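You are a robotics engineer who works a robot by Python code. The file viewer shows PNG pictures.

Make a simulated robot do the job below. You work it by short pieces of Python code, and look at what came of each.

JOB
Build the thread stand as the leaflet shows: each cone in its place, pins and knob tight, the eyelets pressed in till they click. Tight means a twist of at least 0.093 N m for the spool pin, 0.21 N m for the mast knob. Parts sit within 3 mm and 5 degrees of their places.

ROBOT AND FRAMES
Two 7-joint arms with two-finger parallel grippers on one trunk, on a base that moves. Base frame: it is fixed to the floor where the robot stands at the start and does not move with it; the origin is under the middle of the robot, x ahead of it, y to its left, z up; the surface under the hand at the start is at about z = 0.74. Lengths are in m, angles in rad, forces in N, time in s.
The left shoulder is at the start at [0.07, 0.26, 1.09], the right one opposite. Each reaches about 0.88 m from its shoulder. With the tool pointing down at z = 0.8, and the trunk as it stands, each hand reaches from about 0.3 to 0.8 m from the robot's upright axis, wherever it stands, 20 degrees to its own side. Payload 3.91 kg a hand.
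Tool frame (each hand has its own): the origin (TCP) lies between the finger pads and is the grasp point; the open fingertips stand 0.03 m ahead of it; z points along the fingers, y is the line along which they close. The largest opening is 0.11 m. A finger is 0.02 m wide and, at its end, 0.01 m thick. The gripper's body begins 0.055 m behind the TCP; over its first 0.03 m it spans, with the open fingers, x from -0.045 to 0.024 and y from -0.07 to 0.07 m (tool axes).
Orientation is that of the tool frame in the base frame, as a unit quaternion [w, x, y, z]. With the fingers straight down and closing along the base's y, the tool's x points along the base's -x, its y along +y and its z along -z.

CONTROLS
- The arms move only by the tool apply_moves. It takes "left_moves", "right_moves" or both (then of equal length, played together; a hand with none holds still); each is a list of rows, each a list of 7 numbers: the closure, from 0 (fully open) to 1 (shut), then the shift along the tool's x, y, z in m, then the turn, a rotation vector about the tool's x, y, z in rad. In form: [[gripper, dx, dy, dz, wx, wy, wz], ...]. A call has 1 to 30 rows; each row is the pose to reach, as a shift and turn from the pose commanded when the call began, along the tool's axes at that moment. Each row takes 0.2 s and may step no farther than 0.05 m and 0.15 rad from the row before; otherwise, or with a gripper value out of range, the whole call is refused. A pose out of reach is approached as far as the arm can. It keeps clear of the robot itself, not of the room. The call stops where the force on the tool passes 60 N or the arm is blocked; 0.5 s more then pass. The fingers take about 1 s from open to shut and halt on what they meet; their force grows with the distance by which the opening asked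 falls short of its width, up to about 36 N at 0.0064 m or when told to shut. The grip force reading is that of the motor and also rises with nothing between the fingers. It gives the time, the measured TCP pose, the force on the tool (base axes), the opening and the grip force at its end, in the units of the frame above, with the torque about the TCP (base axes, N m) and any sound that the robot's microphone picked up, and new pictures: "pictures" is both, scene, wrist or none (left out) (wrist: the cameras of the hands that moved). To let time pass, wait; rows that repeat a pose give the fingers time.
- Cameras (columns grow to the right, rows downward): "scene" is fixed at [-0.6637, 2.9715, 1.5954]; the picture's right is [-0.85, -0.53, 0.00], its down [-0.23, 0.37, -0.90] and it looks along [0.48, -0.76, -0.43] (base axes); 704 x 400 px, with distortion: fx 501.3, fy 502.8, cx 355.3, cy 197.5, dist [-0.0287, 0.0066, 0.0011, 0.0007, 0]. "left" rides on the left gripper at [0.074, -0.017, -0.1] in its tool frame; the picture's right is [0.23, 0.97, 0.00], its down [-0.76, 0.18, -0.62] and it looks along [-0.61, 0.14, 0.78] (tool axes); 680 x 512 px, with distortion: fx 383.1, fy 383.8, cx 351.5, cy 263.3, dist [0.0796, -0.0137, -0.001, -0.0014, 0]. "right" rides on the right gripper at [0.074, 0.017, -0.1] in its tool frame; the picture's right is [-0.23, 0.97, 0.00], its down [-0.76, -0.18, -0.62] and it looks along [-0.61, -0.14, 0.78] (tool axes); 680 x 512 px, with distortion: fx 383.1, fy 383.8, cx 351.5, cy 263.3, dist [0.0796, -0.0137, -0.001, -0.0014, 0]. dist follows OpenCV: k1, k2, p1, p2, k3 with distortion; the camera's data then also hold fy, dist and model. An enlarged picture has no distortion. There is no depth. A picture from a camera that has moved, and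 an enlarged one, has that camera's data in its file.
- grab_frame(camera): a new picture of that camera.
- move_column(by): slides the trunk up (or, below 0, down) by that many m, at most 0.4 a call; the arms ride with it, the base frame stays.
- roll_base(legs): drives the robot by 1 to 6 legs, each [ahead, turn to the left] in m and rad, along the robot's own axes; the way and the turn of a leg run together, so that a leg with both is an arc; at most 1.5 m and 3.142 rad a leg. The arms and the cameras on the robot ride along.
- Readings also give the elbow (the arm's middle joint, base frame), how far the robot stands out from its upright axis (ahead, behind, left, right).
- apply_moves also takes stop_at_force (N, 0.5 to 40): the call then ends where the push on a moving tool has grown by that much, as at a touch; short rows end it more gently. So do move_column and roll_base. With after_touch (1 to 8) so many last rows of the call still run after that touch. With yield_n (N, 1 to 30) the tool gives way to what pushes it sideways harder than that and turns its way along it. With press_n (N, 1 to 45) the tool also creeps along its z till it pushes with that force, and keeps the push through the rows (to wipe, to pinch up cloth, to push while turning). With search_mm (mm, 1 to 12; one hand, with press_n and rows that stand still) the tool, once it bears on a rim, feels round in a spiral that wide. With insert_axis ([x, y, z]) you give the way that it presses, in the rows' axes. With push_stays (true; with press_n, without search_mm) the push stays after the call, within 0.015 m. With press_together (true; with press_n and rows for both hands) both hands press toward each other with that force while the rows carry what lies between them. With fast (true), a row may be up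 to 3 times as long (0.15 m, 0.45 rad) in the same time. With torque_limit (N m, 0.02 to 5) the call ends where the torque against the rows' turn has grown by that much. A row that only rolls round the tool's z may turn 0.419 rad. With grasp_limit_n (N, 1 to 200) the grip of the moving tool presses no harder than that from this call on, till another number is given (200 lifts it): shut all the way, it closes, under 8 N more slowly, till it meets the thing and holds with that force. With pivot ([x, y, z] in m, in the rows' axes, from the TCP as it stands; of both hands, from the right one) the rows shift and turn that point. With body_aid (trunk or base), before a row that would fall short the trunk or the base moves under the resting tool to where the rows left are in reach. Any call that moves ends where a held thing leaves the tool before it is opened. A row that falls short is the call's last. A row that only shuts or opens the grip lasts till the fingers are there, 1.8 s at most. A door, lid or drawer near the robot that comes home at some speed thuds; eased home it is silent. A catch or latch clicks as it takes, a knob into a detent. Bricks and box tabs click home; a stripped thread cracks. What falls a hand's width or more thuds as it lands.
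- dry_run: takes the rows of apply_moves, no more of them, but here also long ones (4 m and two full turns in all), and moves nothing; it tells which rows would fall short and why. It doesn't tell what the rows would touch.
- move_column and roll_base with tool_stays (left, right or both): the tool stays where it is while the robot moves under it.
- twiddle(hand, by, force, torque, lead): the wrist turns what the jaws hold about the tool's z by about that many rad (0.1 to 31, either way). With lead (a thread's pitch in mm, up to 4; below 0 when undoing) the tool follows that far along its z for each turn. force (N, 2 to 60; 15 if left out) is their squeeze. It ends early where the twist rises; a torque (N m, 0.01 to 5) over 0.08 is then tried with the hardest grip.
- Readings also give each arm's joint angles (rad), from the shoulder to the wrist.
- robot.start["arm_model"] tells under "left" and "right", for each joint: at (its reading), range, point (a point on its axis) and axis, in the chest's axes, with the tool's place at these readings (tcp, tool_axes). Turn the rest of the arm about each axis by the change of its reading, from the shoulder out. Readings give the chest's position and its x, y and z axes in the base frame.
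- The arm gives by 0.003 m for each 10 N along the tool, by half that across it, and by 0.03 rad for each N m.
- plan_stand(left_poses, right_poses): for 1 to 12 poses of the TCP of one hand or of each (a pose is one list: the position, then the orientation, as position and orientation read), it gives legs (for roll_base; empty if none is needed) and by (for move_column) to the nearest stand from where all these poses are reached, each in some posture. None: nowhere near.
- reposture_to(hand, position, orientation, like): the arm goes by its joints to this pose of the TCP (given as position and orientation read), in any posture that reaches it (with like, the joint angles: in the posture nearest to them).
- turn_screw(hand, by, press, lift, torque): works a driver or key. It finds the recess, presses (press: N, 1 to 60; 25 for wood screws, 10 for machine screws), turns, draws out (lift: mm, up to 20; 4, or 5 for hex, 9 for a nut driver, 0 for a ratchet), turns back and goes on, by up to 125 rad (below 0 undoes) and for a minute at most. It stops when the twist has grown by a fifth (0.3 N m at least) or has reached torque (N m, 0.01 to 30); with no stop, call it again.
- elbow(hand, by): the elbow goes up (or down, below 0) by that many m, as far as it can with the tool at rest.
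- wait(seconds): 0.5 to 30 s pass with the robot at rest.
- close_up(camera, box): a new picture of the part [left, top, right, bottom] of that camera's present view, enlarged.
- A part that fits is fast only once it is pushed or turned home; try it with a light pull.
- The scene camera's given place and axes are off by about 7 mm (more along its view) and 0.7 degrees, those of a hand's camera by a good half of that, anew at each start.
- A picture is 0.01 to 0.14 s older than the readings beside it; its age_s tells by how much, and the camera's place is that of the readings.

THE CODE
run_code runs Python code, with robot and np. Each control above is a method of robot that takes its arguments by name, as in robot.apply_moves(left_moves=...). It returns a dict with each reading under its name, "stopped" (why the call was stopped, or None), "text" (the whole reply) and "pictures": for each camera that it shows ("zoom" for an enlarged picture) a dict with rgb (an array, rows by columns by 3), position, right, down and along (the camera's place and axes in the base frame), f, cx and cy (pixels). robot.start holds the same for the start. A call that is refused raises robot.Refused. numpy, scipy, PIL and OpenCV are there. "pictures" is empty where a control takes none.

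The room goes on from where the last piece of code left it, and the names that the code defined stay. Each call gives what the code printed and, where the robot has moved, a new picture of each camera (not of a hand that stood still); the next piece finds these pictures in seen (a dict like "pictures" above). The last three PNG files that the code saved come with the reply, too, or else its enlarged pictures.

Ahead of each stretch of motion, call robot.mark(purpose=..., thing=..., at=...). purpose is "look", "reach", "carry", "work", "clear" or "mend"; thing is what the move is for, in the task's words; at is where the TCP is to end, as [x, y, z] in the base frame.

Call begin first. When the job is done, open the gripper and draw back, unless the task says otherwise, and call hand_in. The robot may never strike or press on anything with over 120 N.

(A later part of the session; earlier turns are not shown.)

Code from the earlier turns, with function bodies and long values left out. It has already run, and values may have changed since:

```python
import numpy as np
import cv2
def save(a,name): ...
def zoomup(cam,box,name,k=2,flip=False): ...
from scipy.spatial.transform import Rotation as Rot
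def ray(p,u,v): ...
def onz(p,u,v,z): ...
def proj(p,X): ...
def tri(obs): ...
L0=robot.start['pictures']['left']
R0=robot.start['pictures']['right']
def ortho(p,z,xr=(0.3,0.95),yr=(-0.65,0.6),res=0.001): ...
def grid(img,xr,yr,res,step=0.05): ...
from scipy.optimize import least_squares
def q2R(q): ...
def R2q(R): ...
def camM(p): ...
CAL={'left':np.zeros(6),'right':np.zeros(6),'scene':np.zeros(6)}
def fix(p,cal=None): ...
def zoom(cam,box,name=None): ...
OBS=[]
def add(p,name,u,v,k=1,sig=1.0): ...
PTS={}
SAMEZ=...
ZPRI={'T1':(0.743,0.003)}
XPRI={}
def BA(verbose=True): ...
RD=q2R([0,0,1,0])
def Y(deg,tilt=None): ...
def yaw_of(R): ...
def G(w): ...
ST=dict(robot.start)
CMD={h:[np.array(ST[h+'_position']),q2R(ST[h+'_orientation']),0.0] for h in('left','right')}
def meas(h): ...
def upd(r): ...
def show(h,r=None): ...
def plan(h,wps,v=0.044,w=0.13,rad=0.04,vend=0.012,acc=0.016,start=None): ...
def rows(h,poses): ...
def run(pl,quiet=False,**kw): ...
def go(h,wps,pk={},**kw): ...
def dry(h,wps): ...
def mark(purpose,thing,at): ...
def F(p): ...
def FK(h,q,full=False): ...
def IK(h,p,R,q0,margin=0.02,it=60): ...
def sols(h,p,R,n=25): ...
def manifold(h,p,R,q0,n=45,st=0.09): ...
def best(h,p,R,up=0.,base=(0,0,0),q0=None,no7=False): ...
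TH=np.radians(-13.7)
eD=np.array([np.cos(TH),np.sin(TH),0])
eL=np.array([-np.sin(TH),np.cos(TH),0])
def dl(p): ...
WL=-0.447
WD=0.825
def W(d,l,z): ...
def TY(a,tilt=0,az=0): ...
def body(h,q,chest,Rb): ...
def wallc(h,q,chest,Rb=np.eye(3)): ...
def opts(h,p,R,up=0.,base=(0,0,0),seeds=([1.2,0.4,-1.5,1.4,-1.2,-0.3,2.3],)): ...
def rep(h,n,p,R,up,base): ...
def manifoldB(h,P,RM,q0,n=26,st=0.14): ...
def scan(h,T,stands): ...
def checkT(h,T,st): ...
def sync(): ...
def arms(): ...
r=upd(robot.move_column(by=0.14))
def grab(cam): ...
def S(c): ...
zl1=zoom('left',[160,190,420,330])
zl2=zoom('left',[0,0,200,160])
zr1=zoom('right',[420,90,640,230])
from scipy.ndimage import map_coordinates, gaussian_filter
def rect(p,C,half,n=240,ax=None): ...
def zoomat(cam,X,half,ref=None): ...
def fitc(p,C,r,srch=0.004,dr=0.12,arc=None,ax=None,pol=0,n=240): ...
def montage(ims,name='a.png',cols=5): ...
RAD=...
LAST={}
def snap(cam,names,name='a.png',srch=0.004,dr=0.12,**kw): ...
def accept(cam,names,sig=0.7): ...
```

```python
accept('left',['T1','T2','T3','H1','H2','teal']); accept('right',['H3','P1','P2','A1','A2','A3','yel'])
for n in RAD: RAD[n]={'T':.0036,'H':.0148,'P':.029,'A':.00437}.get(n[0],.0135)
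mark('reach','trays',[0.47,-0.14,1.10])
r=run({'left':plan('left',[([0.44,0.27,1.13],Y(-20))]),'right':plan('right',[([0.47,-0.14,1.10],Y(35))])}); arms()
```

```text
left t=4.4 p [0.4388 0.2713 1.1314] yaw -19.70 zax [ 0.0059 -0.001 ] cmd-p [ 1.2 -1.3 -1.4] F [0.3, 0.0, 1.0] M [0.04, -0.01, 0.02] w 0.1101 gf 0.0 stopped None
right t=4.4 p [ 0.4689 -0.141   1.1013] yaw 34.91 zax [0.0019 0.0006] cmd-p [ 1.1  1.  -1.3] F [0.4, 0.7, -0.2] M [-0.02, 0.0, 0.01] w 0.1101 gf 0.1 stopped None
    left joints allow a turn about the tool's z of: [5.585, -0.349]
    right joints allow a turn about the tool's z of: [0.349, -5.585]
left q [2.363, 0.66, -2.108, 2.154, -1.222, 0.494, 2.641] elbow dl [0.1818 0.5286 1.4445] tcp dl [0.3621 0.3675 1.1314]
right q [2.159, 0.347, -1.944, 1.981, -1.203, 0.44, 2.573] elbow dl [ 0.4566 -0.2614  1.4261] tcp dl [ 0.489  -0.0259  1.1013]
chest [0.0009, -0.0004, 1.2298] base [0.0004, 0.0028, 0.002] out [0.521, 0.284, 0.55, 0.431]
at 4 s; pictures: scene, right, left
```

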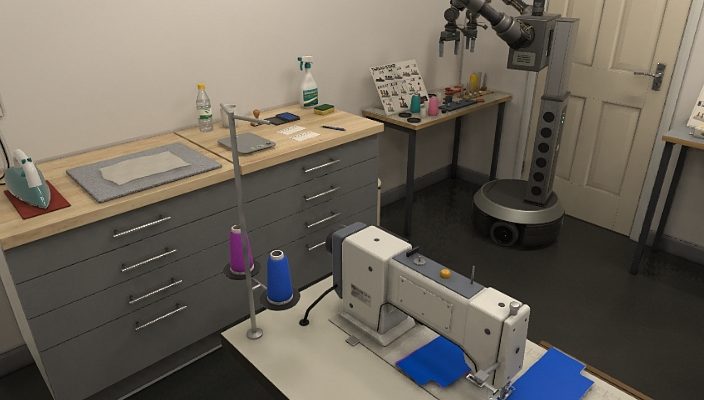

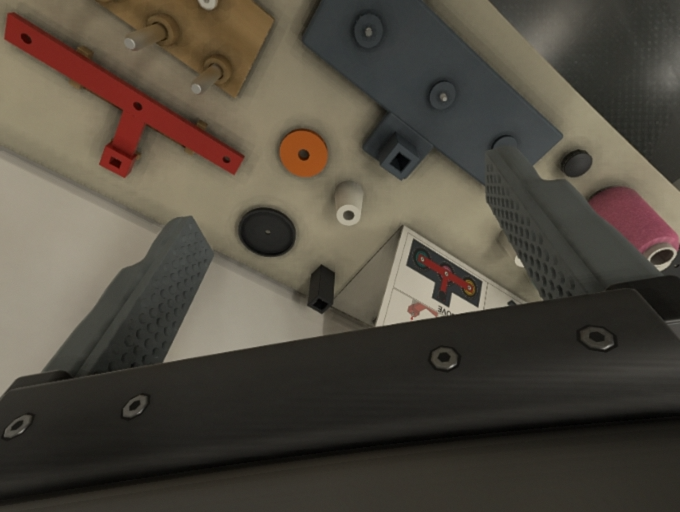

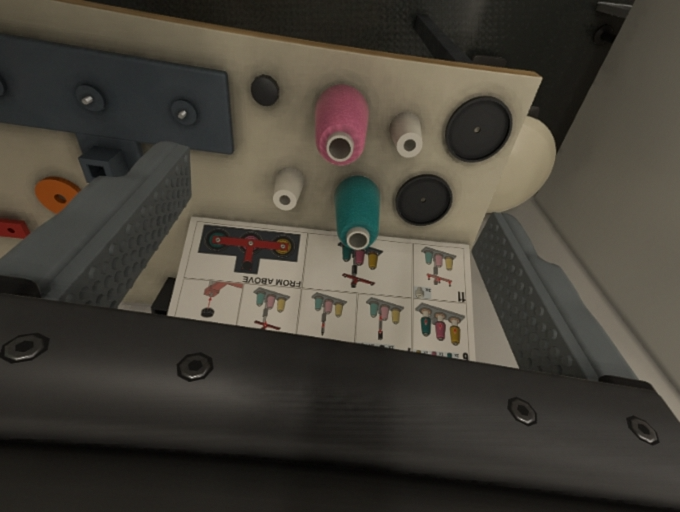

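```python
L2=S('left'); R2=S('right')
X,e=tri([(F(L2),89,97),(F(R2),442,95)]); print(dl(X),e)
PTS['B2']=X; PTS['B1']=X+0.1*eL; PTS['B3']=X-0.1*eL
for n in('B1','B2','B3'): RAD[n]=0.0142
SAMEZ.append(['B1','B2','B3'])
snap('left',['T1','T2','H1','H2','teal','pink','B1','B2','A1'],'a.png',srch=0.006)
snap('right',['T3','H3','P1','A1','A2','A3','B2','B3','pink'],'b.png',srch=0.006)
zs=zoom('right',[270,240,380,323],'c.png')
```

```text
[0.4663 0.0783 0.7609] [0.0019, 0.0019]
left T1 dl [0.552  0.4934 0.7431] diff mm [1.46 1.89] r 3.59 rms 0.02 share 0.82
left T2 dl [0.4463 0.5364 0.7431] diff mm [1.13 0.78] r 3.58 rms 0.01 share 0.88
left H1 dl [0.4551 0.4453 0.7956] diff mm [1.75 0.29] r 14.83 rms 0.02 share 0.98
left H2 dl [0.5463 0.3018 0.7955] diff mm [1.72 1.13] r 14.84 rms 0.02 share 0.97
left teal dl [0.5548 0.3975 0.8555] diff mm [1.99 1.41] r 13.58 rms 0.02 share 0.92
left pink dl [0.4443 0.3639 0.8555] diff mm [1.82 0.13] r 13.56 rms 0.02 share 0.91
left B1 dl [0.4662 0.1791 0.7609] diff mm [-0.11  0.83] r 13.91 rms 0.05 share 0.98
left B2 dl [0.4661 0.0783 0.7609] diff mm [-0.22 -0.  ] r 13.98 rms 0.08 share 0.91
left A1 dl [ 0.6689 -0.0808  0.7617] diff mm [3.42 0.42] r 4.35 rms 0.02 share 0.99
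right T3 dl [0.7484 0.0109 0.7431] diff mm [5.79 2.23] r 3.59 rms 0.02 share 0.77
right H3 dl [0.6313 0.0707 0.7955] diff mm [4.59 1.32] r 14.85 rms 0.02 share 0.97
right P1 dl [ 0.6164 -0.0075  0.7495] diff mm [4.5  1.13] r 29.03 rms 0.04 share 0.97
right A1 dl [ 0.6708 -0.0806  0.7617] diff mm [5.35 0.64] r 4.38 rms 0.02 share 0.98
right A2 dl [ 0.6703 -0.1808  0.7617] diff mm [4.74 0.9 ] r 4.37 rms 0.01 share 0.98
right A3 dl [ 0.6697 -0.2807  0.7617] diff mm [4.65 1.16] r 4.36 rms 0.02 share 1.00
right B2 dl [0.4683 0.0798 0.7609] diff mm [1.93 1.54] r 13.77 rms 0.04 share 0.93
right B3 dl [ 0.4678 -0.0207  0.7609] diff mm [1.52 1.02] r 13.96 rms 0.06 share 0.96
right pink dl [0.447  0.3634 0.8555] diff mm [ 4.47 -0.36] r 13.55 rms 0.04 share 0.64
at 4 s; pictures: a.png, b.png, c.png
```

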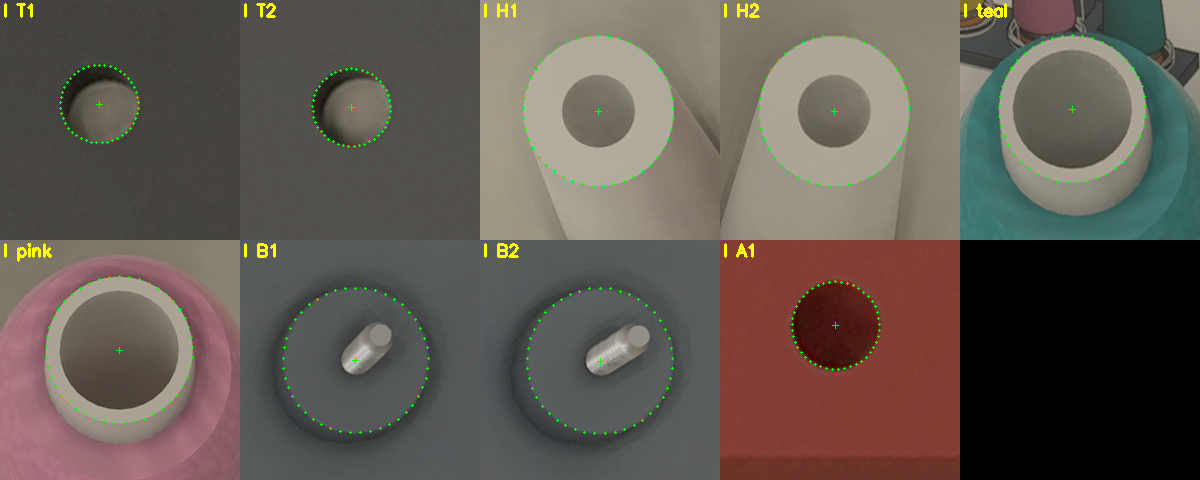

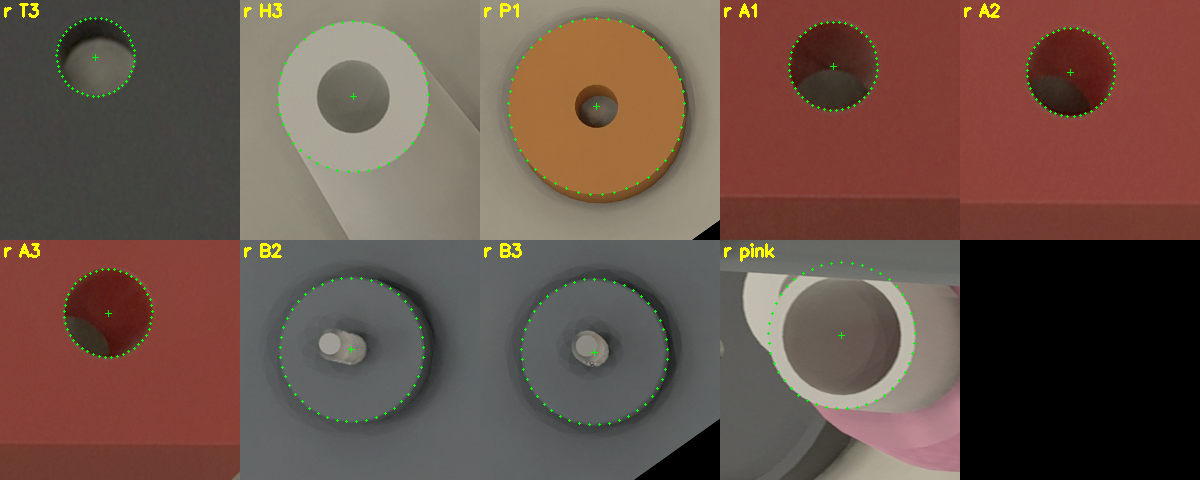

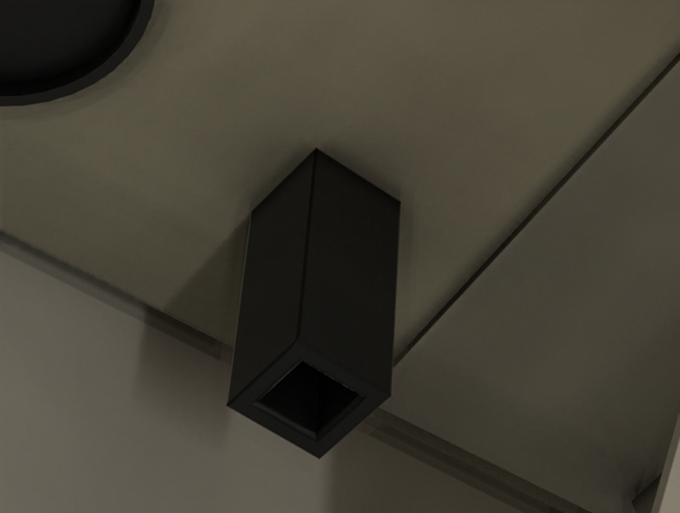

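```python
accept('left',['T1','T2','H1','H2','teal','pink','B1','B2','A1']); accept('right',['T3','H3','P1','A1','A2','A3','B2','B3'])
VIEWC={}
def vkey(cam,o): return (cam,)+tuple(np.round(o,4).tolist())
def BA(verbose=True,vs=(0.0003,0.0008)):
    names=sorted({o['name'] for o in OBS})
    cnt={n:len({vkey(o['cam'],o['o']) for o in OBS if o['name']==n}) for n in names}
    ok={n for n in names if cnt[n]>1}
    for g in SAMEZ:
        if ok&set(g): ok|=set(g)&set(names)
    names=[n for n in names if n in ok or n in ZPRI or n in XPRI]; idx={n:i for i,n in enumerate(names)}
    obs=[o for o in OBS if o['name'] in idx]
    for n in names:
        if n not in PTS:
            o=[o for o in obs if o['name']==n][-1]; d=o['M']@o['d']; PTS[n]=o['o']+d*(0.78-o['o'][2])/d[2]
    cams=['left','right','scene']; views=sorted({vkey(o['cam'],o['o']) for o in obs}); nv=len(views)
    O=np.array([o['o'] for o in obs]); M=np.array([o['M'] for o in obs]); D=np.array([o['d'] for o in obs]); sg=np.array([o['sig'] for o in obs])
    ci=np.array([cams.index(o['cam']) for o in obs]); pi=np.array([idx[o['name']] for o in obs]); vi=np.array([views.index(vkey(o['cam'],o['o'])) for o in obs])
    ps=np.array([[.003]*3+[.005]*3,[.003]*3+[.005]*3,[.007,.007,.015]+[.012]*3]); pv=np.array([vs[0]]*3+[vs[1]]*3); k=18+6*nv
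    gi=[[idx[n] for n in g if n in idx] for g in SAMEZ]; gi=[g for g in gi if len(g)>1]
    def res(x,only=False):
        c=x[:18].reshape(3,6); v=x[18:k].reshape(-1,6); P=x[k:].reshape(-1,3); cc=c[ci]+v[vi]
        X=np.einsum('nji,nj->ni',M,P[pi]-O)-cc[:,:3]; w=-cc[:,3:]; wx=np.cross(w,X); X=X+wx+0.5*np.cross(w,wx)
        e=X[:,:2]/X[:,2:]-D[:,:2]/D[:,2:]
        if only: return e*X[:,2:]
        s=np.hypot(sg,0.0001/np.abs(X[:,2]))
        r=[(e/s[:,None]).ravel(),(c/ps).ravel(),(v/pv).ravel()]
        for g in gi: z=P[g,2]; r.append((z-z.mean())/0.0002)
        r.append([(P[idx[n],2]-v_[0])/v_[1] for n,v_ in ZPRI.items() if n in idx])
        for n,v_ in XPRI.items():
            if n in idx: r.append((P[idx[n]]-v_[0])/v_[1])
        return np.concatenate(r)
    x0=np.concatenate([CAL[c] for c in cams]+[VIEWC.get(v,np.zeros(6)) for v in views]+[PTS[n] for n in names])
    s=least_squares(res,x0,x_scale=0.001,loss='soft_l1',f_scale=2.0,ftol=1e-5,max_nfev=25)
    for i,c in enumerate(cams): CAL[c]=s.x[6*i:6*i+6]
    for i,v in enumerate(views): VIEWC[v]=s.x[18+6*i:24+6*i]
    for n in names: PTS[n]=s.x[k+3*idx[n]:k+3+3*idx[n]]
    sd=np.sqrt(np.diag(np.linalg.pinv(s.jac.T@s.jac)))*1000; e=res(s.x,True)*1000
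    if verbose:
        for i,c in enumerate(cams): print(c,np.round(CAL[c]*1000,2),'+-',np.round(sd[6*i:6*i+6],1))
        print('view rms',np.round(np.sqrt((s.x[18:k].reshape(-1,6)**2).mean(0))*1000,2))
        for n in names:
            if verbose is True or n in verbose: print(n,'dl',dl(PTS[n]),'+-',np.round(sd[k+3*idx[n]:k+3+3*idx[n]],1),' '.join('%s%.2f'%(o['cam'][0],np.hypot(*ee)) for o,ee in zip(obs,e) if o['name']==n))
BA()
for z in(0.785,0.79,0.795,0.8): print(z,[dl(onz(F(zs),u,v,z))[:2] for u,v in[(227,404),(298,339),(392,395),(319,458)]])
print([dl(onz(F(zs),u,v,0.74))[:2] for u,v in[(251,211),(316,148),(400,201)]])
print('leaflet support',[dl(onz(F(zs),u,v,0.74))[:2] for u,v in[(396,366),(678,57)]])
def simdrive(legs):
    x,y,th=ST['robot x, y, heading']; b0=np.array([x,y,0]); R0b=Rot.from_euler('z',th)
    X=[];r_=[]
    for h in CMD:
        a,b=body(h,ST[h+'_joint angles'],np.array([0,0,ST['chest position'][2]]),np.eye(3)); X.append(a); r_.append(b)
    X=np.vstack(X); r_=np.concatenate(r_); mn=[9,9,-9]
    for a,t in legs:
        for i in range(40):
            th+=t/80; x+=a/40*np.cos(th); y+=a/40*np.sin(th); th+=t/80
            Wd=Rot.from_euler('z',th).apply(X)+[x,y,0]
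            mn=[min(mn[0],(Wd@eL-r_-WL).min()),min(mn[1],(WD-Wd@eD-r_).min()),max(mn[2],(Wd@eL+r_).max())]
        print('after leg',dl(np.array([x,y,0]))[:2],np.degrees(th-TH))
    print('right wall, back wall clearance, leftmost',mn)
simdrive([[0.03,0.62],[0.17,0],[0.02,-1.0]])
```

```text
left [-3.05  1.29  2.74 -1.97  0.82  5.19] +- [1.9 1.6 1.7 2.2 2.4 1.7]
right [2.52 1.04 1.21 7.88 2.1  6.6 ] +- [1.1 1.7 1.6 2.5 1.9 1.8]
scene [-5.17 -4.42  7.42  2.15 -2.29 -0.99] +- [4.9 3.8 9.6 1.7 1.8 2.5]
view rms [0.22 0.09 0.08 0.38 0.56 0.27]
A1 dl [ 0.6662 -0.0786  0.7618] +- [1.1 1.  1.9] s0.19 s0.15 r0.63 r0.03 l0.03 r0.03
A2 dl [ 0.6653 -0.1782  0.7618] +- [1.1 1.  1.9] s0.09 r0.20 r0.02 r0.01
A3 dl [ 0.6644 -0.2775  0.7618] +- [1.1 1.1 1.9] s0.16 r0.53 r0.04 r0.02
Asq dl [ 0.7402 -0.1785  0.7687] +- [1.4 1.5 2. ] s0.11 r0.30
B1 dl [0.4659 0.1805 0.7637] +- [1.  1.  1.9] l0.00
B2 dl [0.4652 0.0811 0.7637] +- [0.9 0.9 1.9] l0.02 r0.02
B3 dl [ 0.4644 -0.0186  0.7637] +- [0.9 0.9 1.9] r0.00
H1 dl [0.4575 0.4442 0.7958] +- [1.1 1.2 1.9] s0.22 l1.32 l0.03 l0.04
H2 dl [0.5473 0.3009 0.7958] +- [1.1 1.2 1.9] s0.15 l0.46 l0.08 l0.09
H3 dl [0.6275 0.0719 0.7959] +- [1.1 1.  1.9] s0.12 r0.30 r0.03 r0.04
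N1 dl [ 0.5814 -0.1244  0.8325] +- [1.1 1.1 1.9] s0.31 r0.17
N2 dl [ 0.5806 -0.1791  0.8325] +- [1.1 1.1 1.9] s0.18 r0.06
N3 dl [ 0.5797 -0.2336  0.8325] +- [1.1 1.3 1.9] s0.20 r0.06
P1 dl [ 0.6124 -0.0057  0.7498] +- [1.1 0.9 2. ] r0.20 r0.02 r0.03
P2 dl [ 0.7667 -0.3428  0.7498] +- [1.3 1.4 2. ] s0.21 r1.03 r0.02
P3 dl [ 0.4355 -0.1269  0.7498] +- [1.8 4.3 2. ] s0.00
T1 dl [0.5538 0.4917 0.744 ] +- [1.2 1.2 1.9] s0.06 l1.12 l0.05 l0.10
T2 dl [0.449  0.5352 0.744 ] +- [1.2 1.3 1.9] s0.17 l0.64 l0.07 l0.08
T3 dl [0.7424 0.0119 0.7439] +- [1.2 1.  1.9] s0.26 r1.31 l0.03 r0.04
pink dl [0.4462 0.3629 0.8556] +- [1.  1.3 1.9] s0.19 l0.01
teal dl [0.5563 0.3957 0.8556] +- [1.1 1.3 1.9] s0.34 l0.61 l0.08 l0.08
yel dl [ 0.66   -0.3736  0.8556] +- [1.2 1.4 1.9] s0.49 r0.01
0.785 [array([0.7986, 0.1148]), array([0.7704, 0.1175]), array([0.773 , 0.1461]), array([0.8016, 0.1433])]
0.79 [array([0.7942, 0.1126]), array([0.7663, 0.1152]), array([0.7688, 0.1435]), array([0.7971, 0.1408])]
0.795 [array([0.7897, 0.1104]), array([0.7621, 0.113 ]), array([0.7647, 0.141 ]), array([0.7926, 0.1382])]
0.8 [array([0.7853, 0.1082]), array([0.758 , 0.1108]), array([0.7605, 0.1384]), array([0.7881, 0.1357])]
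[array([0.777 , 0.1042]), array([0.7504, 0.1067]), array([0.7526, 0.1332])]
leaflet support [array([0.8008, 0.1641]), array([0.6768, 0.163 ])]
after leg [0.0249 0.0183] 49.337974857137205
after leg [0.1356 0.1472] 49.337974857137205
after leg [0.1536 0.154 ] -7.957804655945124
right wall, back wall clearance, leftmost [np.float64(0.10817616475272779), np.float64(0.08097290639878892), np.float64(0.7929892338339416)]
at 4 s; pictures: none, as the robot has not moved
```

```python
mark('reach','trays',W(0.60,-0.05,1.10))
r=upd(robot.roll_base(legs=[[0.03,0.62],[0.17,0],[0.02,-1.0]])); sync(); show('left'); show('right',r); arms()
b=ST['robot x, y, heading']; print(dl(np.array([b[0],b[1],0])),np.degrees(b[2]-TH),ST['chest axes'])
snap('left',['T1','T2','H1','H2','teal','pink','B1','B2','T3','H3'],'a.png',srch=0.006)
snap('right',['T3','H3','P1','P2','A1','A2','A3','B2','B3','yel'],'b.png',srch=0.006)
```

```text
left t=10.4 p [0.697  0.1876 1.1316] yaw -43.18 zax [-0.0015 -0.0037] cmd-p [0. 0. 0.] F [-0.4, -0.5, -0.5] M [0.0, -0.05, 0.0] w 0.1101 gf 0.0 stopped None
right t=10.4 p [ 0.5638 -0.2032  1.1012] yaw 11.93 zax [0. 0.] cmd-p [0. 0. 0.] F [-0.3, -0.8, -0.7] M [-0.02, -0.01, -0.01] w 0.1101 gf 0.1 stopped None
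left q [2.361, 0.66, -2.108, 2.147, -1.225, 0.501, 2.625] elbow dl [0.534  0.5681 1.4445] tcp dl [0.6327 0.3473 1.1316]
right q [2.157, 0.346, -1.943, 1.977, -1.204, 0.442, 2.573] elbow dl [ 0.4718 -0.2635  1.4214] tcp dl [ 0.5959 -0.0639  1.1012]
chest [0.1869, 0.1104, 1.2305] base [0.1862, 0.1106, -0.402] out [0.521, 0.284, 0.549, 0.431]
[0.1547 0.1516 0.    ] -9.332903364259096 [[0.9205, -0.3908, -0.0004], [0.3908, 0.9205, 0.0002], [0.0003, -0.0004, 1.0]]
left T3 dl [0.7426 0.018  0.7439] diff mm [0.18 6.02] r 4.04 rms 0.11 share 0.37
left H3 dl [0.6261 0.0705 0.7959] diff mm [-1.38 -1.41] r 14.72 rms 0.02 share 0.96
right T3 dl [0.7444 0.0119 0.7439] diff mm [ 2.03 -0.04] r 3.55 rms 0.02 share 0.76
right H3 dl [0.6292 0.0717 0.7959] diff mm [ 1.73 -0.12] r 14.73 rms 0.02 share 0.92
right P1 dl [ 0.6142 -0.0059  0.7498] diff mm [ 1.78 -0.16] r 28.90 rms 0.04 share 1.00
right P2 dl [ 0.769  -0.3432  0.7498] diff mm [ 2.32 -0.39] r 28.76 rms 0.04 share 0.98
right A1 dl [ 0.6681 -0.0787  0.7618] diff mm [ 1.91 -0.13] r 4.36 rms 0.02 share 0.96
right A2 dl [ 0.6673 -0.1783  0.7618] diff mm [ 2.02 -0.1 ] r 4.34 rms 0.02 share 0.96
right A3 dl [ 0.6666 -0.2778  0.7618] diff mm [ 2.15 -0.23] r 4.32 rms 0.02 share 0.91
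at 10 s; pictures: scene, right, left, a.png, b.png
```

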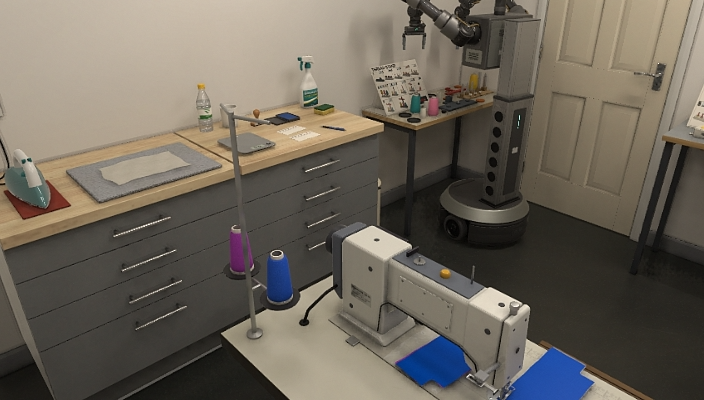

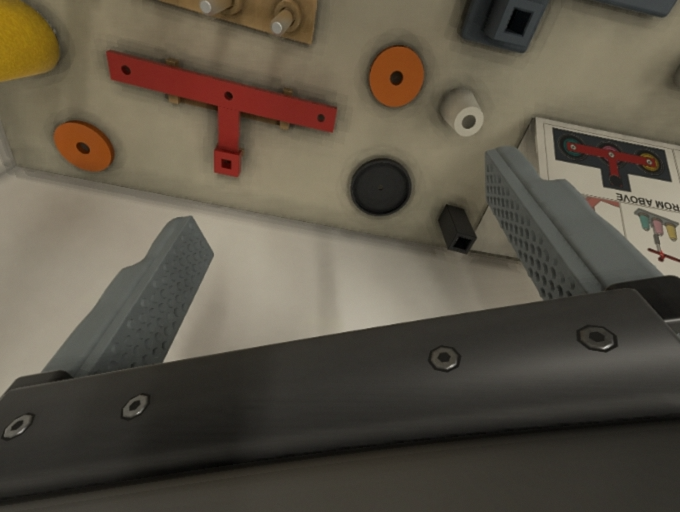

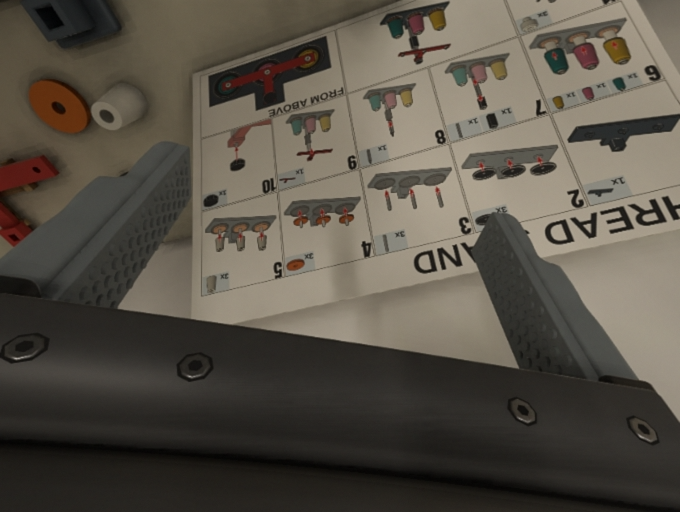

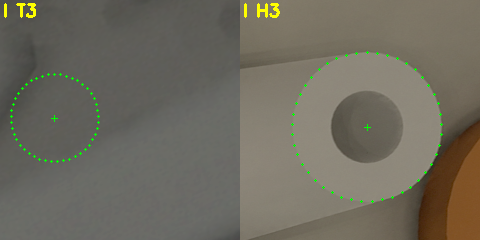

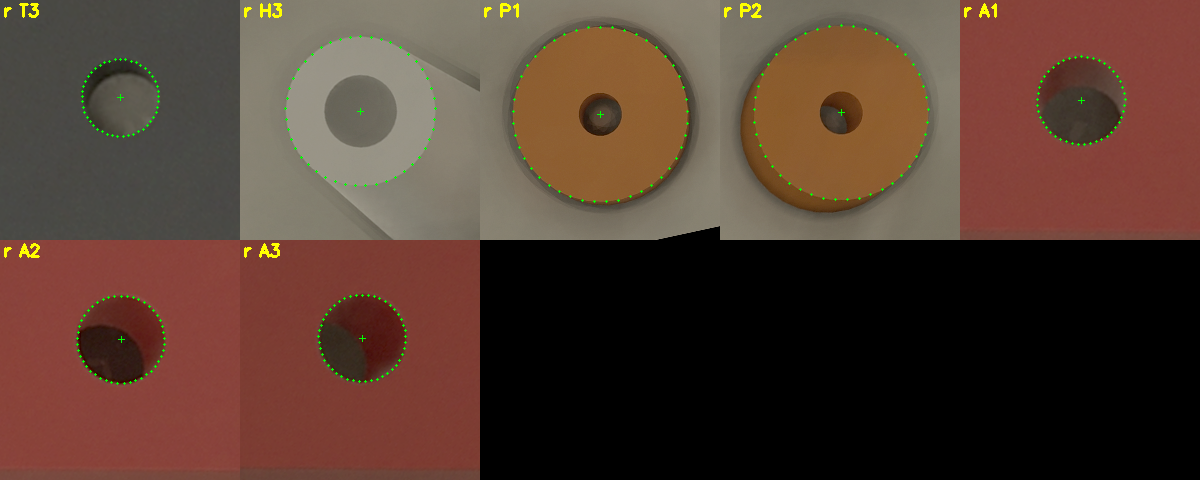

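```python
accept('left',['H3']); accept('right',['T3','H3','P1','P2','A1','A2','A3'])
BA(verbose=['T3','B2'])
print(RD.as_matrix().T@camM(L0)); print(RD.as_matrix().T@camM(R0))
al=RD.as_matrix().T@(np.array(L0['along'])+np.array(R0['along'])*[1,-1,1])/2; al/=np.linalg.norm(al)
MN={};CN={'left':np.array([.074,-.017,-.1]),'right':np.array([.074,.017,-.1])}
for h,s in(('left',1),('right',-1)):
    a=al*[1,s,1]; rt=np.cross([0,0,-1.],a); rt/=np.linalg.norm(rt); rt*=np.sign(rt[1]); MN[h]=np.stack([rt,np.cross(a,rt),a],1); print(MN[h])
def toolof(p):
    R=camM(p)@MN[p['cam']].T; return np.array(p['position'])-R@CN[p['cam']],R
def intool(p):
    """the picture with its (uncorrected) camera given in the tool frame"""
    q=dict(p); q['position']=CN[p['cam']].copy(); q['right'],q['down'],q['along']=MN[p['cam']].T; return q
for h in CMD: print(toolof(grab(h))[0],meas(h)[0])
def padview(h,w):
    ims=[]; ref=intool(grab(h)); out={}
    for s in(1,-1):
        C=np.array([0,s*w/2,0.018]); z=zoomat(h,C,0.03,ref); z=intool(z); out[s]=z
        im=rect(F(z),C,0.02,501,ax=(np.array([0,0,-1.]),np.array([-1.,0,0]))); im=np.clip(255*(im/110.)**0.9,0,255).astype(np.uint8).copy()
        for x in(-.01,0,.01): c=int(round(250+x/0.00008)); cv2.line(im,(c,0),(c,30),(0,255,0),1); cv2.line(im,(c,440),(c,500),(0,255,0),1)
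        c=int(round(250+0.012/0.00008)); cv2.line(im,(0,c),(60,c),(0,255,0),1); cv2.line(im,(440,c),(500,c),(0,255,0),1); ims.append(im)
    return ims,out
a,PL=padview('left',0.1101); b,PR=padview('right',0.1101); montage(a+b,'a.png',2)
```

```text
left [-1.16  1.08  2.63 -1.77 -0.12  4.48] +- [1.6 1.5 1.7 2.2 2.2 1.7]
right [2.96 0.87 0.83 9.05 2.86 6.39] +- [0.9 1.7 1.5 2.4 1.8 1.8]
scene [-5.23 -4.36  7.45  2.04 -2.1  -1.58] +- [4.9 3.8 9.5 1.7 1.8 2.4]
view rms [0.24 0.16 0.16 0.8  0.58 0.35]
B2 dl [0.4645 0.0816 0.7633] +- [0.8 0.8 1.9] l0.05 r0.04
T3 dl [0.7417 0.0125 0.744 ] +- [1.  0.8 1.9] s0.31 r1.24 l0.04 r0.06 r0.05
[[ 0.2266 -0.7622 -0.6063]
 [ 0.974   0.1771  0.1414]
 [-0.0003 -0.6226  0.7825]]
[[-0.2288 -0.7623 -0.6055]
 [ 0.9735 -0.1789 -0.1426]
 [ 0.0004 -0.622   0.783 ]]
[[ 0.2282 -0.7621 -0.6059]
 [ 0.9736  0.1786  0.142 ]
 [ 0.     -0.6223  0.7828]]
[[-0.2282 -0.7621 -0.6059]
 [ 0.9736 -0.1786 -0.142 ]
 [ 0.     -0.6223  0.7828]]
[0.6974 0.187  1.133 ] [0.697  0.1876 1.1316]
[ 0.5653 -0.2034  1.1025] [ 0.5638 -0.2032  1.1012]
at 10 s; pictures: a.png
```

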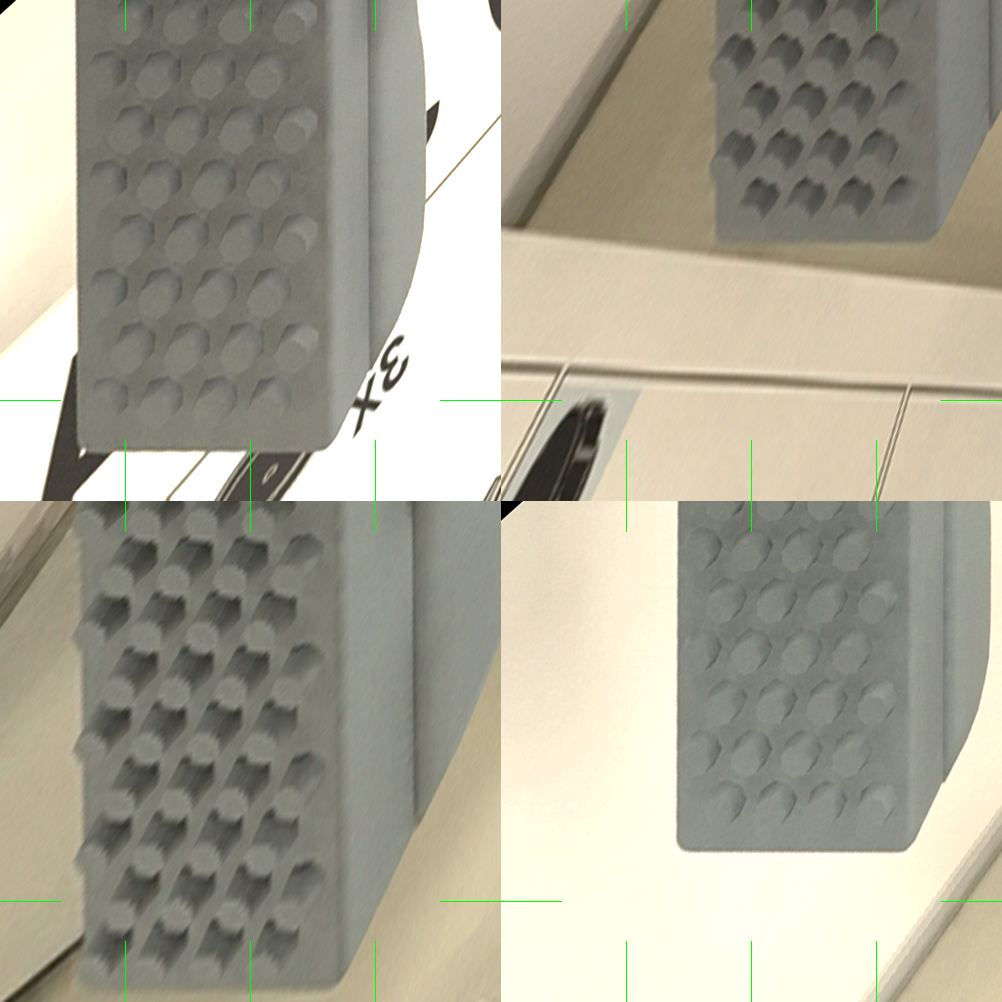

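```python
FOBS=[]
def addf(h,z,s,w,col,row,sx):
    X=np.array([(col-250)*0.00008,s*w/2,0.018+(row-250)*0.00008]); uv=proj(F(z),X); o,d=ray(z,*uv); FOBS.append((h,MN[h].T@d,sx,s,w))
addf('left',PL[1],1,.1101,79,450,-1); addf('left',PL[1],1,.1101,330,450,1); addf('left',PL[-1],-1,.1101,215,242,-1); addf('left',PL[-1],-1,.1101,435,241,1)
addf('right',PR[1],1,.1101,82,487,-1); addf('right',PR[1],1,.1101,339,487,1); addf('right',PR[-1],-1,.1101,177,350,-1); addf('right',PR[-1],-1,.1101,411,350,1)
FG=np.array([0.0098,0.0008,0.03])
def fres(c,g):
    out=[]
    for h,d,sx,s,w in FOBS:
        cc=c[0 if h=='left' else 1]; X=MN[h].T@(np.array([sx*g[0],s*(w/2+g[1]),g[2]])-CN[h])-cc[:3]; X=X-np.cross(cc[3:],X)
        out.append((X[:2]/X[2]-d[:2]/d[2])*X[2]/0.00025)
    return np.concatenate(out+[(g-[0.0098,0.0008,0.03])/[0.0003,0.001,0.0005]])
def BA(verbose=True,vs=(0.0003,0.0008)):
    global FG
    names=sorted({o['name'] for o in OBS})
    cnt={n:len({vkey(o['cam'],o['o']) for o in OBS if o['name']==n}) for n in names}
    ok={n for n in names if cnt[n]>1}
    for g in SAMEZ:
        if ok&set(g): ok|=set(g)&set(names)
    names=[n for n in names if n in ok or n in ZPRI or n in XPRI]; idx={n:i for i,n in enumerate(names)}
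    obs=[o for o in OBS if o['name'] in idx]
    for n in names:
        if n not in PTS:
            o=[o for o in obs if o['name']==n][-1]; d=o['M']@o['d']; PTS[n]=o['o']+d*(0.78-o['o'][2])/d[2]
    cams=['left','right','scene']; views=sorted({vkey(o['cam'],o['o']) for o in obs}); nv=len(views)
    O=np.array([o['o'] for o in obs]); M=np.array([o['M'] for o in obs]); D=np.array([o['d'] for o in obs]); sg=np.array([o['sig'] for o in obs])
    ci=np.array([cams.index(o['cam']) for o in obs]); pi=np.array([idx[o['name']] for o in obs]); vi=np.array([views.index(vkey(o['cam'],o['o'])) for o in obs])
    ps=np.array([[.003]*3+[.005]*3,[.003]*3+[.005]*3,[.007,.007,.015]+[.012]*3]); pv=np.array([vs[0]]*3+[vs[1]]*3); k=21+6*nv
    gi=[[idx[n] for n in g if n in idx] for g in SAMEZ]; gi=[g for g in gi if len(g)>1]; cache={}
    def res(x,only=False):
        c=x[:18].reshape(3,6); v=x[21:k].reshape(-1,6); P=x[k:].reshape(-1,3); cc=c[ci]+v[vi]
        X=np.einsum('nji,nj->ni',M,P[pi]-O)-cc[:,:3]; w=-cc[:,3:]; wx=np.cross(w,X); X=X+wx+0.5*np.cross(w,wx)
        e=X[:,:2]/X[:,2:]-D[:,:2]/D[:,2:]
        if only: return e*X[:,2:]
        s=np.hypot(sg,0.0001/np.abs(X[:,2])); key=x[:21].tobytes()
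        if key not in cache: cache[key]=fres(c,x[18:21])
        r=[(e/s[:,None]).ravel(),(c/ps).ravel(),(v/pv).ravel(),cache[key]]
        for g in gi: z=P[g,2]; r.append((z-z.mean())/0.0002)
        r.append([(P[idx[n],2]-v_[0])/v_[1] for n,v_ in ZPRI.items() if n in idx])
        for n,v_ in XPRI.items():
            if n in idx: r.append((P[idx[n]]-v_[0])/v_[1])
        return np.concatenate(r)
    x0=np.concatenate([CAL[c] for c in cams]+[FG]+[VIEWC.get(v,np.zeros(6)) for v in views]+[PTS[n] for n in names])
    s=least_squares(res,x0,x_scale=0.001,loss='soft_l1',f_scale=2.0,ftol=1e-5,max_nfev=25)
    for i,c in enumerate(cams): CAL[c]=s.x[6*i:6*i+6]
    FG=s.x[18:21]
    for i,v in enumerate(views): VIEWC[v]=s.x[21+6*i:27+6*i]
    for n in names: PTS[n]=s.x[k+3*idx[n]:k+3+3*idx[n]]
    sd=np.sqrt(np.diag(np.linalg.pinv(s.jac.T@s.jac)))*1000; e=res(s.x,True)*1000
    if verbose:
        for i,c in enumerate(cams): print(c,np.round(CAL[c]*1000,2),'+-',np.round(sd[6*i:6*i+6],1))
        print('view rms',np.round(np.sqrt((s.x[21:k].reshape(-1,6)**2).mean(0))*1000,2),'finger',FG*1000,'fres %.2f'%np.abs(fres(s.x[:18].reshape(3,6),FG)).max())
        for n in names:
            if verbose is True or n in verbose: print(n,'dl',dl(PTS[n]),'+-',np.round(sd[k+3*idx[n]:k+3+3*idx[n]],1),' '.join('%s%.2f'%(o['cam'][0],np.hypot(*ee)) for o,ee in zip(obs,e) if o['name']==n))
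BA()
r=robot.grab_frame(camera='right'); print(r['text']); print([k for k in r])
for v in VIEWC: print(v,np.round(VIEWC[v]*1000,2))
print(r['pictures']['right']['position'],seen['right']['position'])
```

```text
left [ 2.64  0.62  3.32 -1.36 -2.53  1.92] +- [0.3 0.4 1.2 1.8 1.5 1.1]
right [5.51 1.3  0.73 8.94 1.76 3.75] +- [0.3 0.4 1.2 1.8 1.7 1.2]
scene [-3.42 -2.62  7.5   2.15 -2.62 -3.23] +- [3.8 3.5 9.2 1.6 1.6 2.3]
view rms [0.31 0.18 0.25 0.88 0.68 0.34] finger [ 9.7103  0.5146 29.9766] fres 0.88
A1 dl [ 0.6657 -0.0764  0.7619] +- [0.7 0.5 1.4] s0.23 s0.11 r0.83 r0.04 l0.07 r0.05 r0.01
A2 dl [ 0.6652 -0.1761  0.7618] +- [0.7 0.6 1.4] s0.08 r0.30 r0.04 r0.04 r0.06
A3 dl [ 0.6646 -0.2757  0.7618] +- [0.7 0.8 1.4] s0.12 r0.44 r0.07 r0.06 r0.07
Asq dl [ 0.7399 -0.1761  0.7688] +- [1.  1.2 1.5] s0.05 r0.13
B1 dl [0.465  0.1833 0.7626] +- [0.7 0.5 1.3] l0.00
B2 dl [0.4643 0.0834 0.7626] +- [0.7 0.5 1.2] l0.11 r0.10
B3 dl [ 0.4637 -0.0166  0.7626] +- [0.7 0.5 1.3] r0.00
H1 dl [0.4556 0.4471 0.7958] +- [0.8 0.5 1.2] s0.22 l1.39 l0.04 l0.01
H2 dl [0.5455 0.3042 0.7958] +- [0.7 0.4 1.2] s0.10 l0.73 l0.11 l0.11
H3 dl [0.6267 0.0741 0.7958] +- [0.7 0.5 1.2] s0.18 r0.41 r0.03 r0.07 l0.02 r0.04
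N1 dl [ 0.5811 -0.122   0.8327] +- [0.7 0.6 1.4] s0.32 r0.18
N2 dl [ 0.5805 -0.1768  0.8327] +- [0.7 0.7 1.4] s0.16 r0.04
N3 dl [ 0.5797 -0.2314  0.8327] +- [0.7 0.9 1.4] s0.21 r0.03
P1 dl [ 0.6117 -0.0036  0.7498] +- [0.7 0.5 1.4] r0.37 r0.06 r0.04 r0.04
P2 dl [ 0.7672 -0.3409  0.7499] +- [0.9 1.1 1.5] s0.05 r0.90 r0.05 r0.03
P3 dl [ 0.4359 -0.1259  0.7499] +- [1.6 4.2 1.5] s0.00
T1 dl [0.5518 0.4944 0.7437] +- [0.9 0.6 1.3] s0.13 l1.18 l0.03 l0.01
T2 dl [0.4471 0.5376 0.7437] +- [0.9 0.7 1.3] s0.16 l0.60 l0.07 l0.07
T3 dl [0.7419 0.0144 0.7437] +- [0.8 0.6 1.3] s0.09 r1.21 l0.10 r0.17 r0.04
pink dl [0.4445 0.3664 0.8557] +- [0.7 0.4 1.3] s0.15 l0.01
teal dl [0.5541 0.3992 0.8556] +- [0.7 0.4 1.3] s0.21 l0.85 l0.11 l0.10
yel dl [ 0.6605 -0.372   0.8557] +- [0.7 1.1 1.3] s0.47 r0.01
taken
['stopped', 'text', 'taken', 'pictures']
('left', 0.3643, 0.28, 1.2315) [-0.37 -0.24 -0.19  1.19 -0.84  0.09]
('left', 0.5183, 0.2233, 1.1665) [-0.31  0.16  0.08 -0.49 -0.7  -0.39]
('left', 0.5198, 0.2206, 1.305) [ 0.74  0.15  0.06 -0.84  1.64  0.11]
('right', 0.3978, -0.1701, 1.2024) [-0.17  0.14  0.62 -0.74 -0.11  0.14]
('right', 0.4975, -0.2566, 1.0616) [-0.05  0.16  0.14 -0.49  0.01 -0.19]
('right', 0.4982, -0.2572, 1.1994) [-0.11  0.07 -0.23  0.07 -0.46 -0.29]
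('scene', -0.6637, 2.9715, 1.5954) [-0.01 -0.    0.    0.01 -0.01 -0.01]
('left', 0.632, 0.2256, 1.233) [ 0.02 -0.08 -0.02  0.26  0.04  0.17]
('right', 0.489, -0.2021, 1.2022) [ 0.16 -0.37 -0.28  1.92  0.3   0.83]
[ 0.489  -0.2021  1.2022] [ 0.489  -0.2021  1.2022]
at 10 s; pictures: none, as the robot has not moved
```

```python
def tyaw(R): return yaw_of(R)-np.degrees(TH)
def dryp(h,poses):
    k=max(1,-(-len(poses)//30)); ps=poses[::-1][::k][::-1]
    r=robot.dry_run(**{h+'_moves':rows(h,ps)}); print(h,r['text']); return 'every row is in reach' in r['text']
T=PTS['T3'].copy()
pl=plan('right',[([T[0]-0.02,T[1],0.90],TY(18),G(0.098)),([T[0],T[1],0.81],TY(18),G(0.098))],rad=0.06)
ok=dryp('right',pl+plan('right',[([T[0],T[1],0.772],)],start=pl[-1])); print(len(pl))
if ok:
    mark('reach','tray',[T[0],T[1],0.7725])
    run({'right':pl}); arms()
    print(toolof(grab('right'))[0])
    snap('right',['T3'],'a.png')
```

```text
right every row is in reach
11
right t=13.0 p [ 0.7241 -0.1602  0.8114] yaw 4.47 zax [0.0038 0.0062] cmd-p [ 0.0793 -1.5424 -1.4   ] F [0.3, -0.8, -0.5] M [0.02, 0.02, 0.0] w 0.0984 gf 0.0 stopped None
    right joints allow a turn about the tool's z of: [1.396, -5.411]
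left q [2.36, 0.66, -2.108, 2.147, -1.225, 0.497, 2.625] elbow dl [0.5283 0.5698 1.4429] tcp dl [0.6327 0.3478 1.1316]
right q [1.485, -0.134, -2.192, 0.899, -1.018, 0.295, 2.238] elbow dl [ 0.56   -0.1007  1.1803] tcp dl [0.7414 0.0159 0.8114]
chest [0.1871, 0.1104, 1.2308] base [0.1862, 0.1106, -0.402] out [0.651, 0.284, 0.55, 0.324]
[ 0.7244 -0.1598  0.8116]
right T3 dl [0.741  0.0149 0.7437] diff mm [-0.83  0.53] r 3.08 rms 0.05 share 0.51
at 13 s; pictures: scene, right, a.png
```

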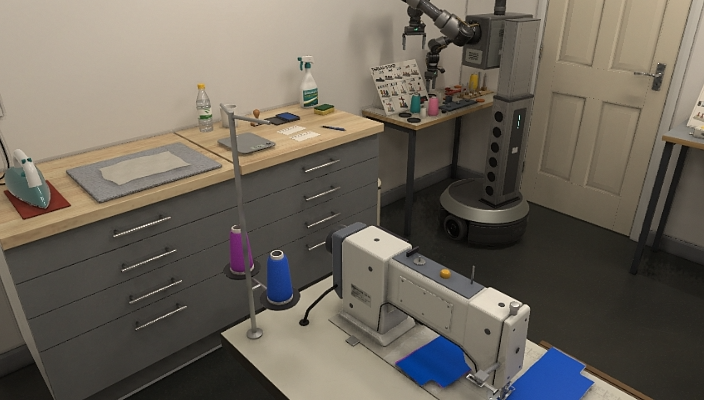

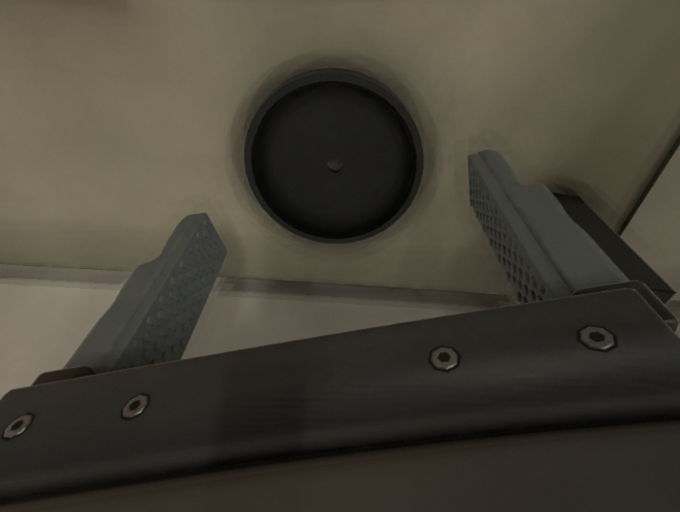

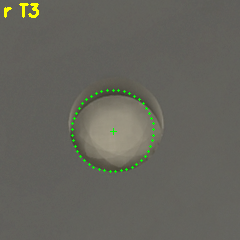

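```python
z=zoomat('right',PTS['T3'],0.05)
c1=fitc(z,PTS['T3']+[0,0,0.006],0.041,0.003,0.03,n=500,arc=(-80,80)); c2=fitc(z,PTS['T3']+[0,0,0.006],0.038,0.003,0.03,n=500)
for c in(c1,c2): print(dl(c['C']),c['r'],c['share'])
montage([c1['ov'],c2['ov']],'a.png')
def settle(h,p,R=None,g=None):
    """command offset that makes the measured pose land on p"""
    pm,Rm=meas(h); return np.array(p)+(CMD[h][0]-pm)
tgt=np.array([T[0],T[1],0.7732])
pl=plan('right',[(settle('right',tgt),)],v=0.02)
r=run({'right':pl},stop_at_force=6)
```

```text
[0.7414 0.0146 0.7497] 0.03967401641411145 1.0
[0.7414 0.0146 0.7497] 0.036661263421735334 0.9666666666666667
right t=15.0 p [ 0.725  -0.1611  0.7739] yaw 4.47 zax [0.0038 0.0042] cmd-p [-0.7413 -2.1848 -2.1   ] F [0.9, -0.4, -0.1] M [-0.01, -0.01, -0.02] w 0.0984 gf 0.1 stopped None
    right joints allow a turn about the tool's z of: [3.316, -5.411]
at 15 s; pictures: scene, right, a.png
```

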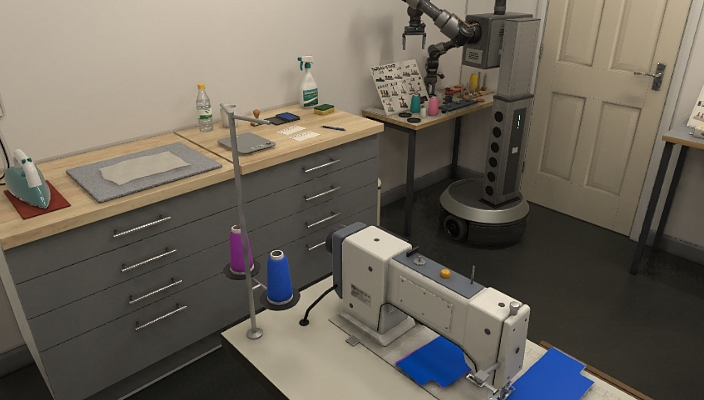

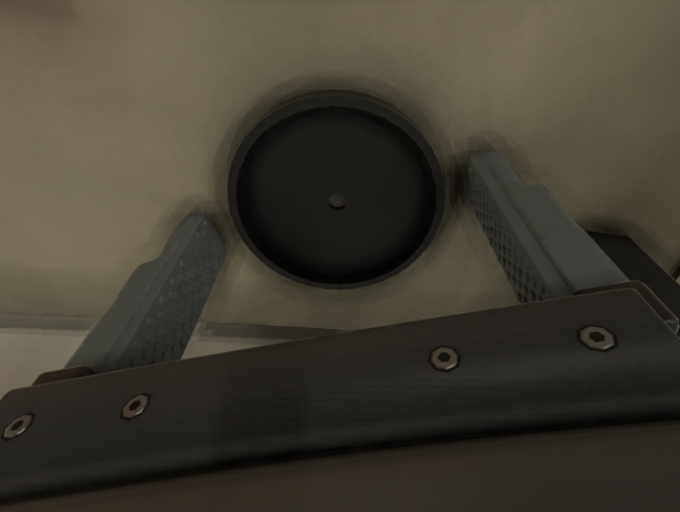

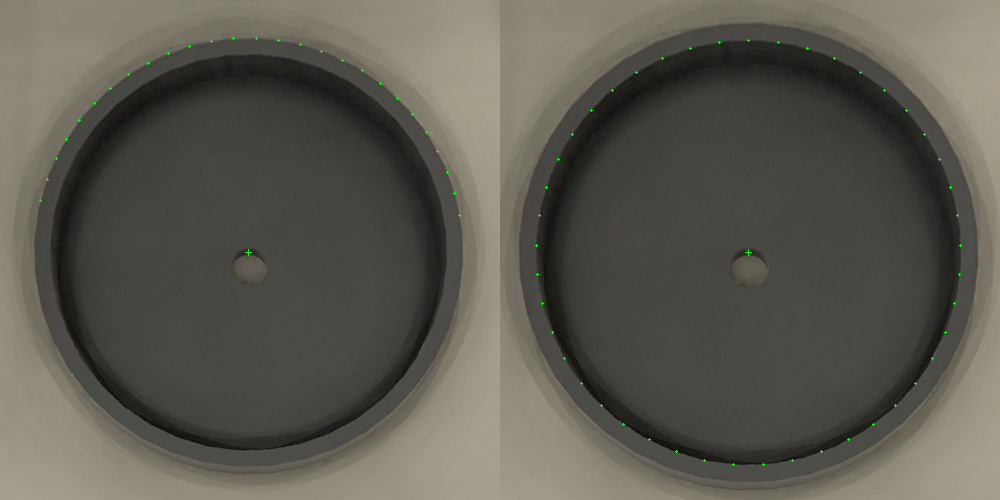

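```python
add(c2['p'],'R3',*c2['uv'],sig=0.5)
z=zoomat('right',PTS['T3'],0.05); c3=fitc(z,c2['C'],0.0367,0.003,0.03,n=500); print(dl(c3['C']),c3['r'],c3['share']); add(z,'R3',*c3['uv'],sig=0.5)
def grip(h,n,g=1.0,k=1):
    p,R,_=CMD[h]; return run({h:[(p,R,g)]*k},grasp_limit_n=n)
grip('right',20)
p0=CMD['right'][0]
pl=plan('right',[(p0+[0,0,0.06]-0.005*eD,),(W(0.66,0.0,0.90),TY(30))],rad=0.03)
if dryp('right',pl):
    mark('carry','tray',pl[-1][0]); run({'right':pl}); arms()
def inhand(h,C,r,srch=0.004,dr=0.04,n=400,**kw):
    """fit a circle given in the tool frame"""
    z=intool(zoomat(h,np.array(C,float),r*1.1+srch+0.002,intool(grab(h))))
    return fitc(z,np.array(C,float),r,srch,dr,ax=(np.array([-1.,0,0]),np.array([0,1.,0])),n=n,**kw)
c4=inhand('right',[0,0,0.0242],0.0367); c5=inhand('right',[0,0,0.0302],0.0036,srch=0.003,dr=0.05)
for c in(c4,c5): print(c['C'],c['r'],c['share'])
montage([c4['ov'],c5['ov']],'a.png')
```

```text
[0.7415 0.0138 0.7497] 0.036750092522206436 0.9333333333333333
right t=16.7 p [ 0.7251 -0.1613  0.7739] yaw 4.47 zax [0.0038 0.0042] cmd-p [-0.8413 -1.9848 -2.1   ] F [-0.3, -0.5, 0.6] M [0.0, -0.04, -0.02] w 0.0769 gf 17.5 stopped None
    right joints allow a turn about the tool's z of: [3.316, -5.411]
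right every row is in reach
right t=18.5 p [ 0.6407 -0.1571  0.9004] yaw 16.21 zax [0.0059 0.0008] cmd-p [ 0.5224  0.7868 -0.4   ] F [-0.3, -0.4, 0.3] M [0.0, 0.0, -0.02] w 0.0769 gf 17.8 stopped None
    right joints allow a turn about the tool's z of: [0.698, -5.585]
left q [2.356, 0.661, -2.11, 2.15, -1.222, 0.494, 2.627] elbow dl [0.5317 0.5672 1.445 ] tcp dl [0.6325 0.3476 1.1316]
right q [1.655, 0.115, -1.976, 1.553, -1.175, 0.087, 2.325] elbow dl [ 0.5539 -0.1905  1.2544] tcp dl [ 0.6597 -0.0009  0.9004]
chest [0.1866, 0.1104, 1.2324] base [0.1862, 0.1106, -0.402] out [0.577, 0.284, 0.55, 0.345]
[0.0029 0.0001 0.0242] 0.036404633569105456 0.8888888888888888
[0.0028 0.0001 0.0302] 0.003566090225763339 0.8777777777777778
at 19 s; pictures: scene, right, a.png
```

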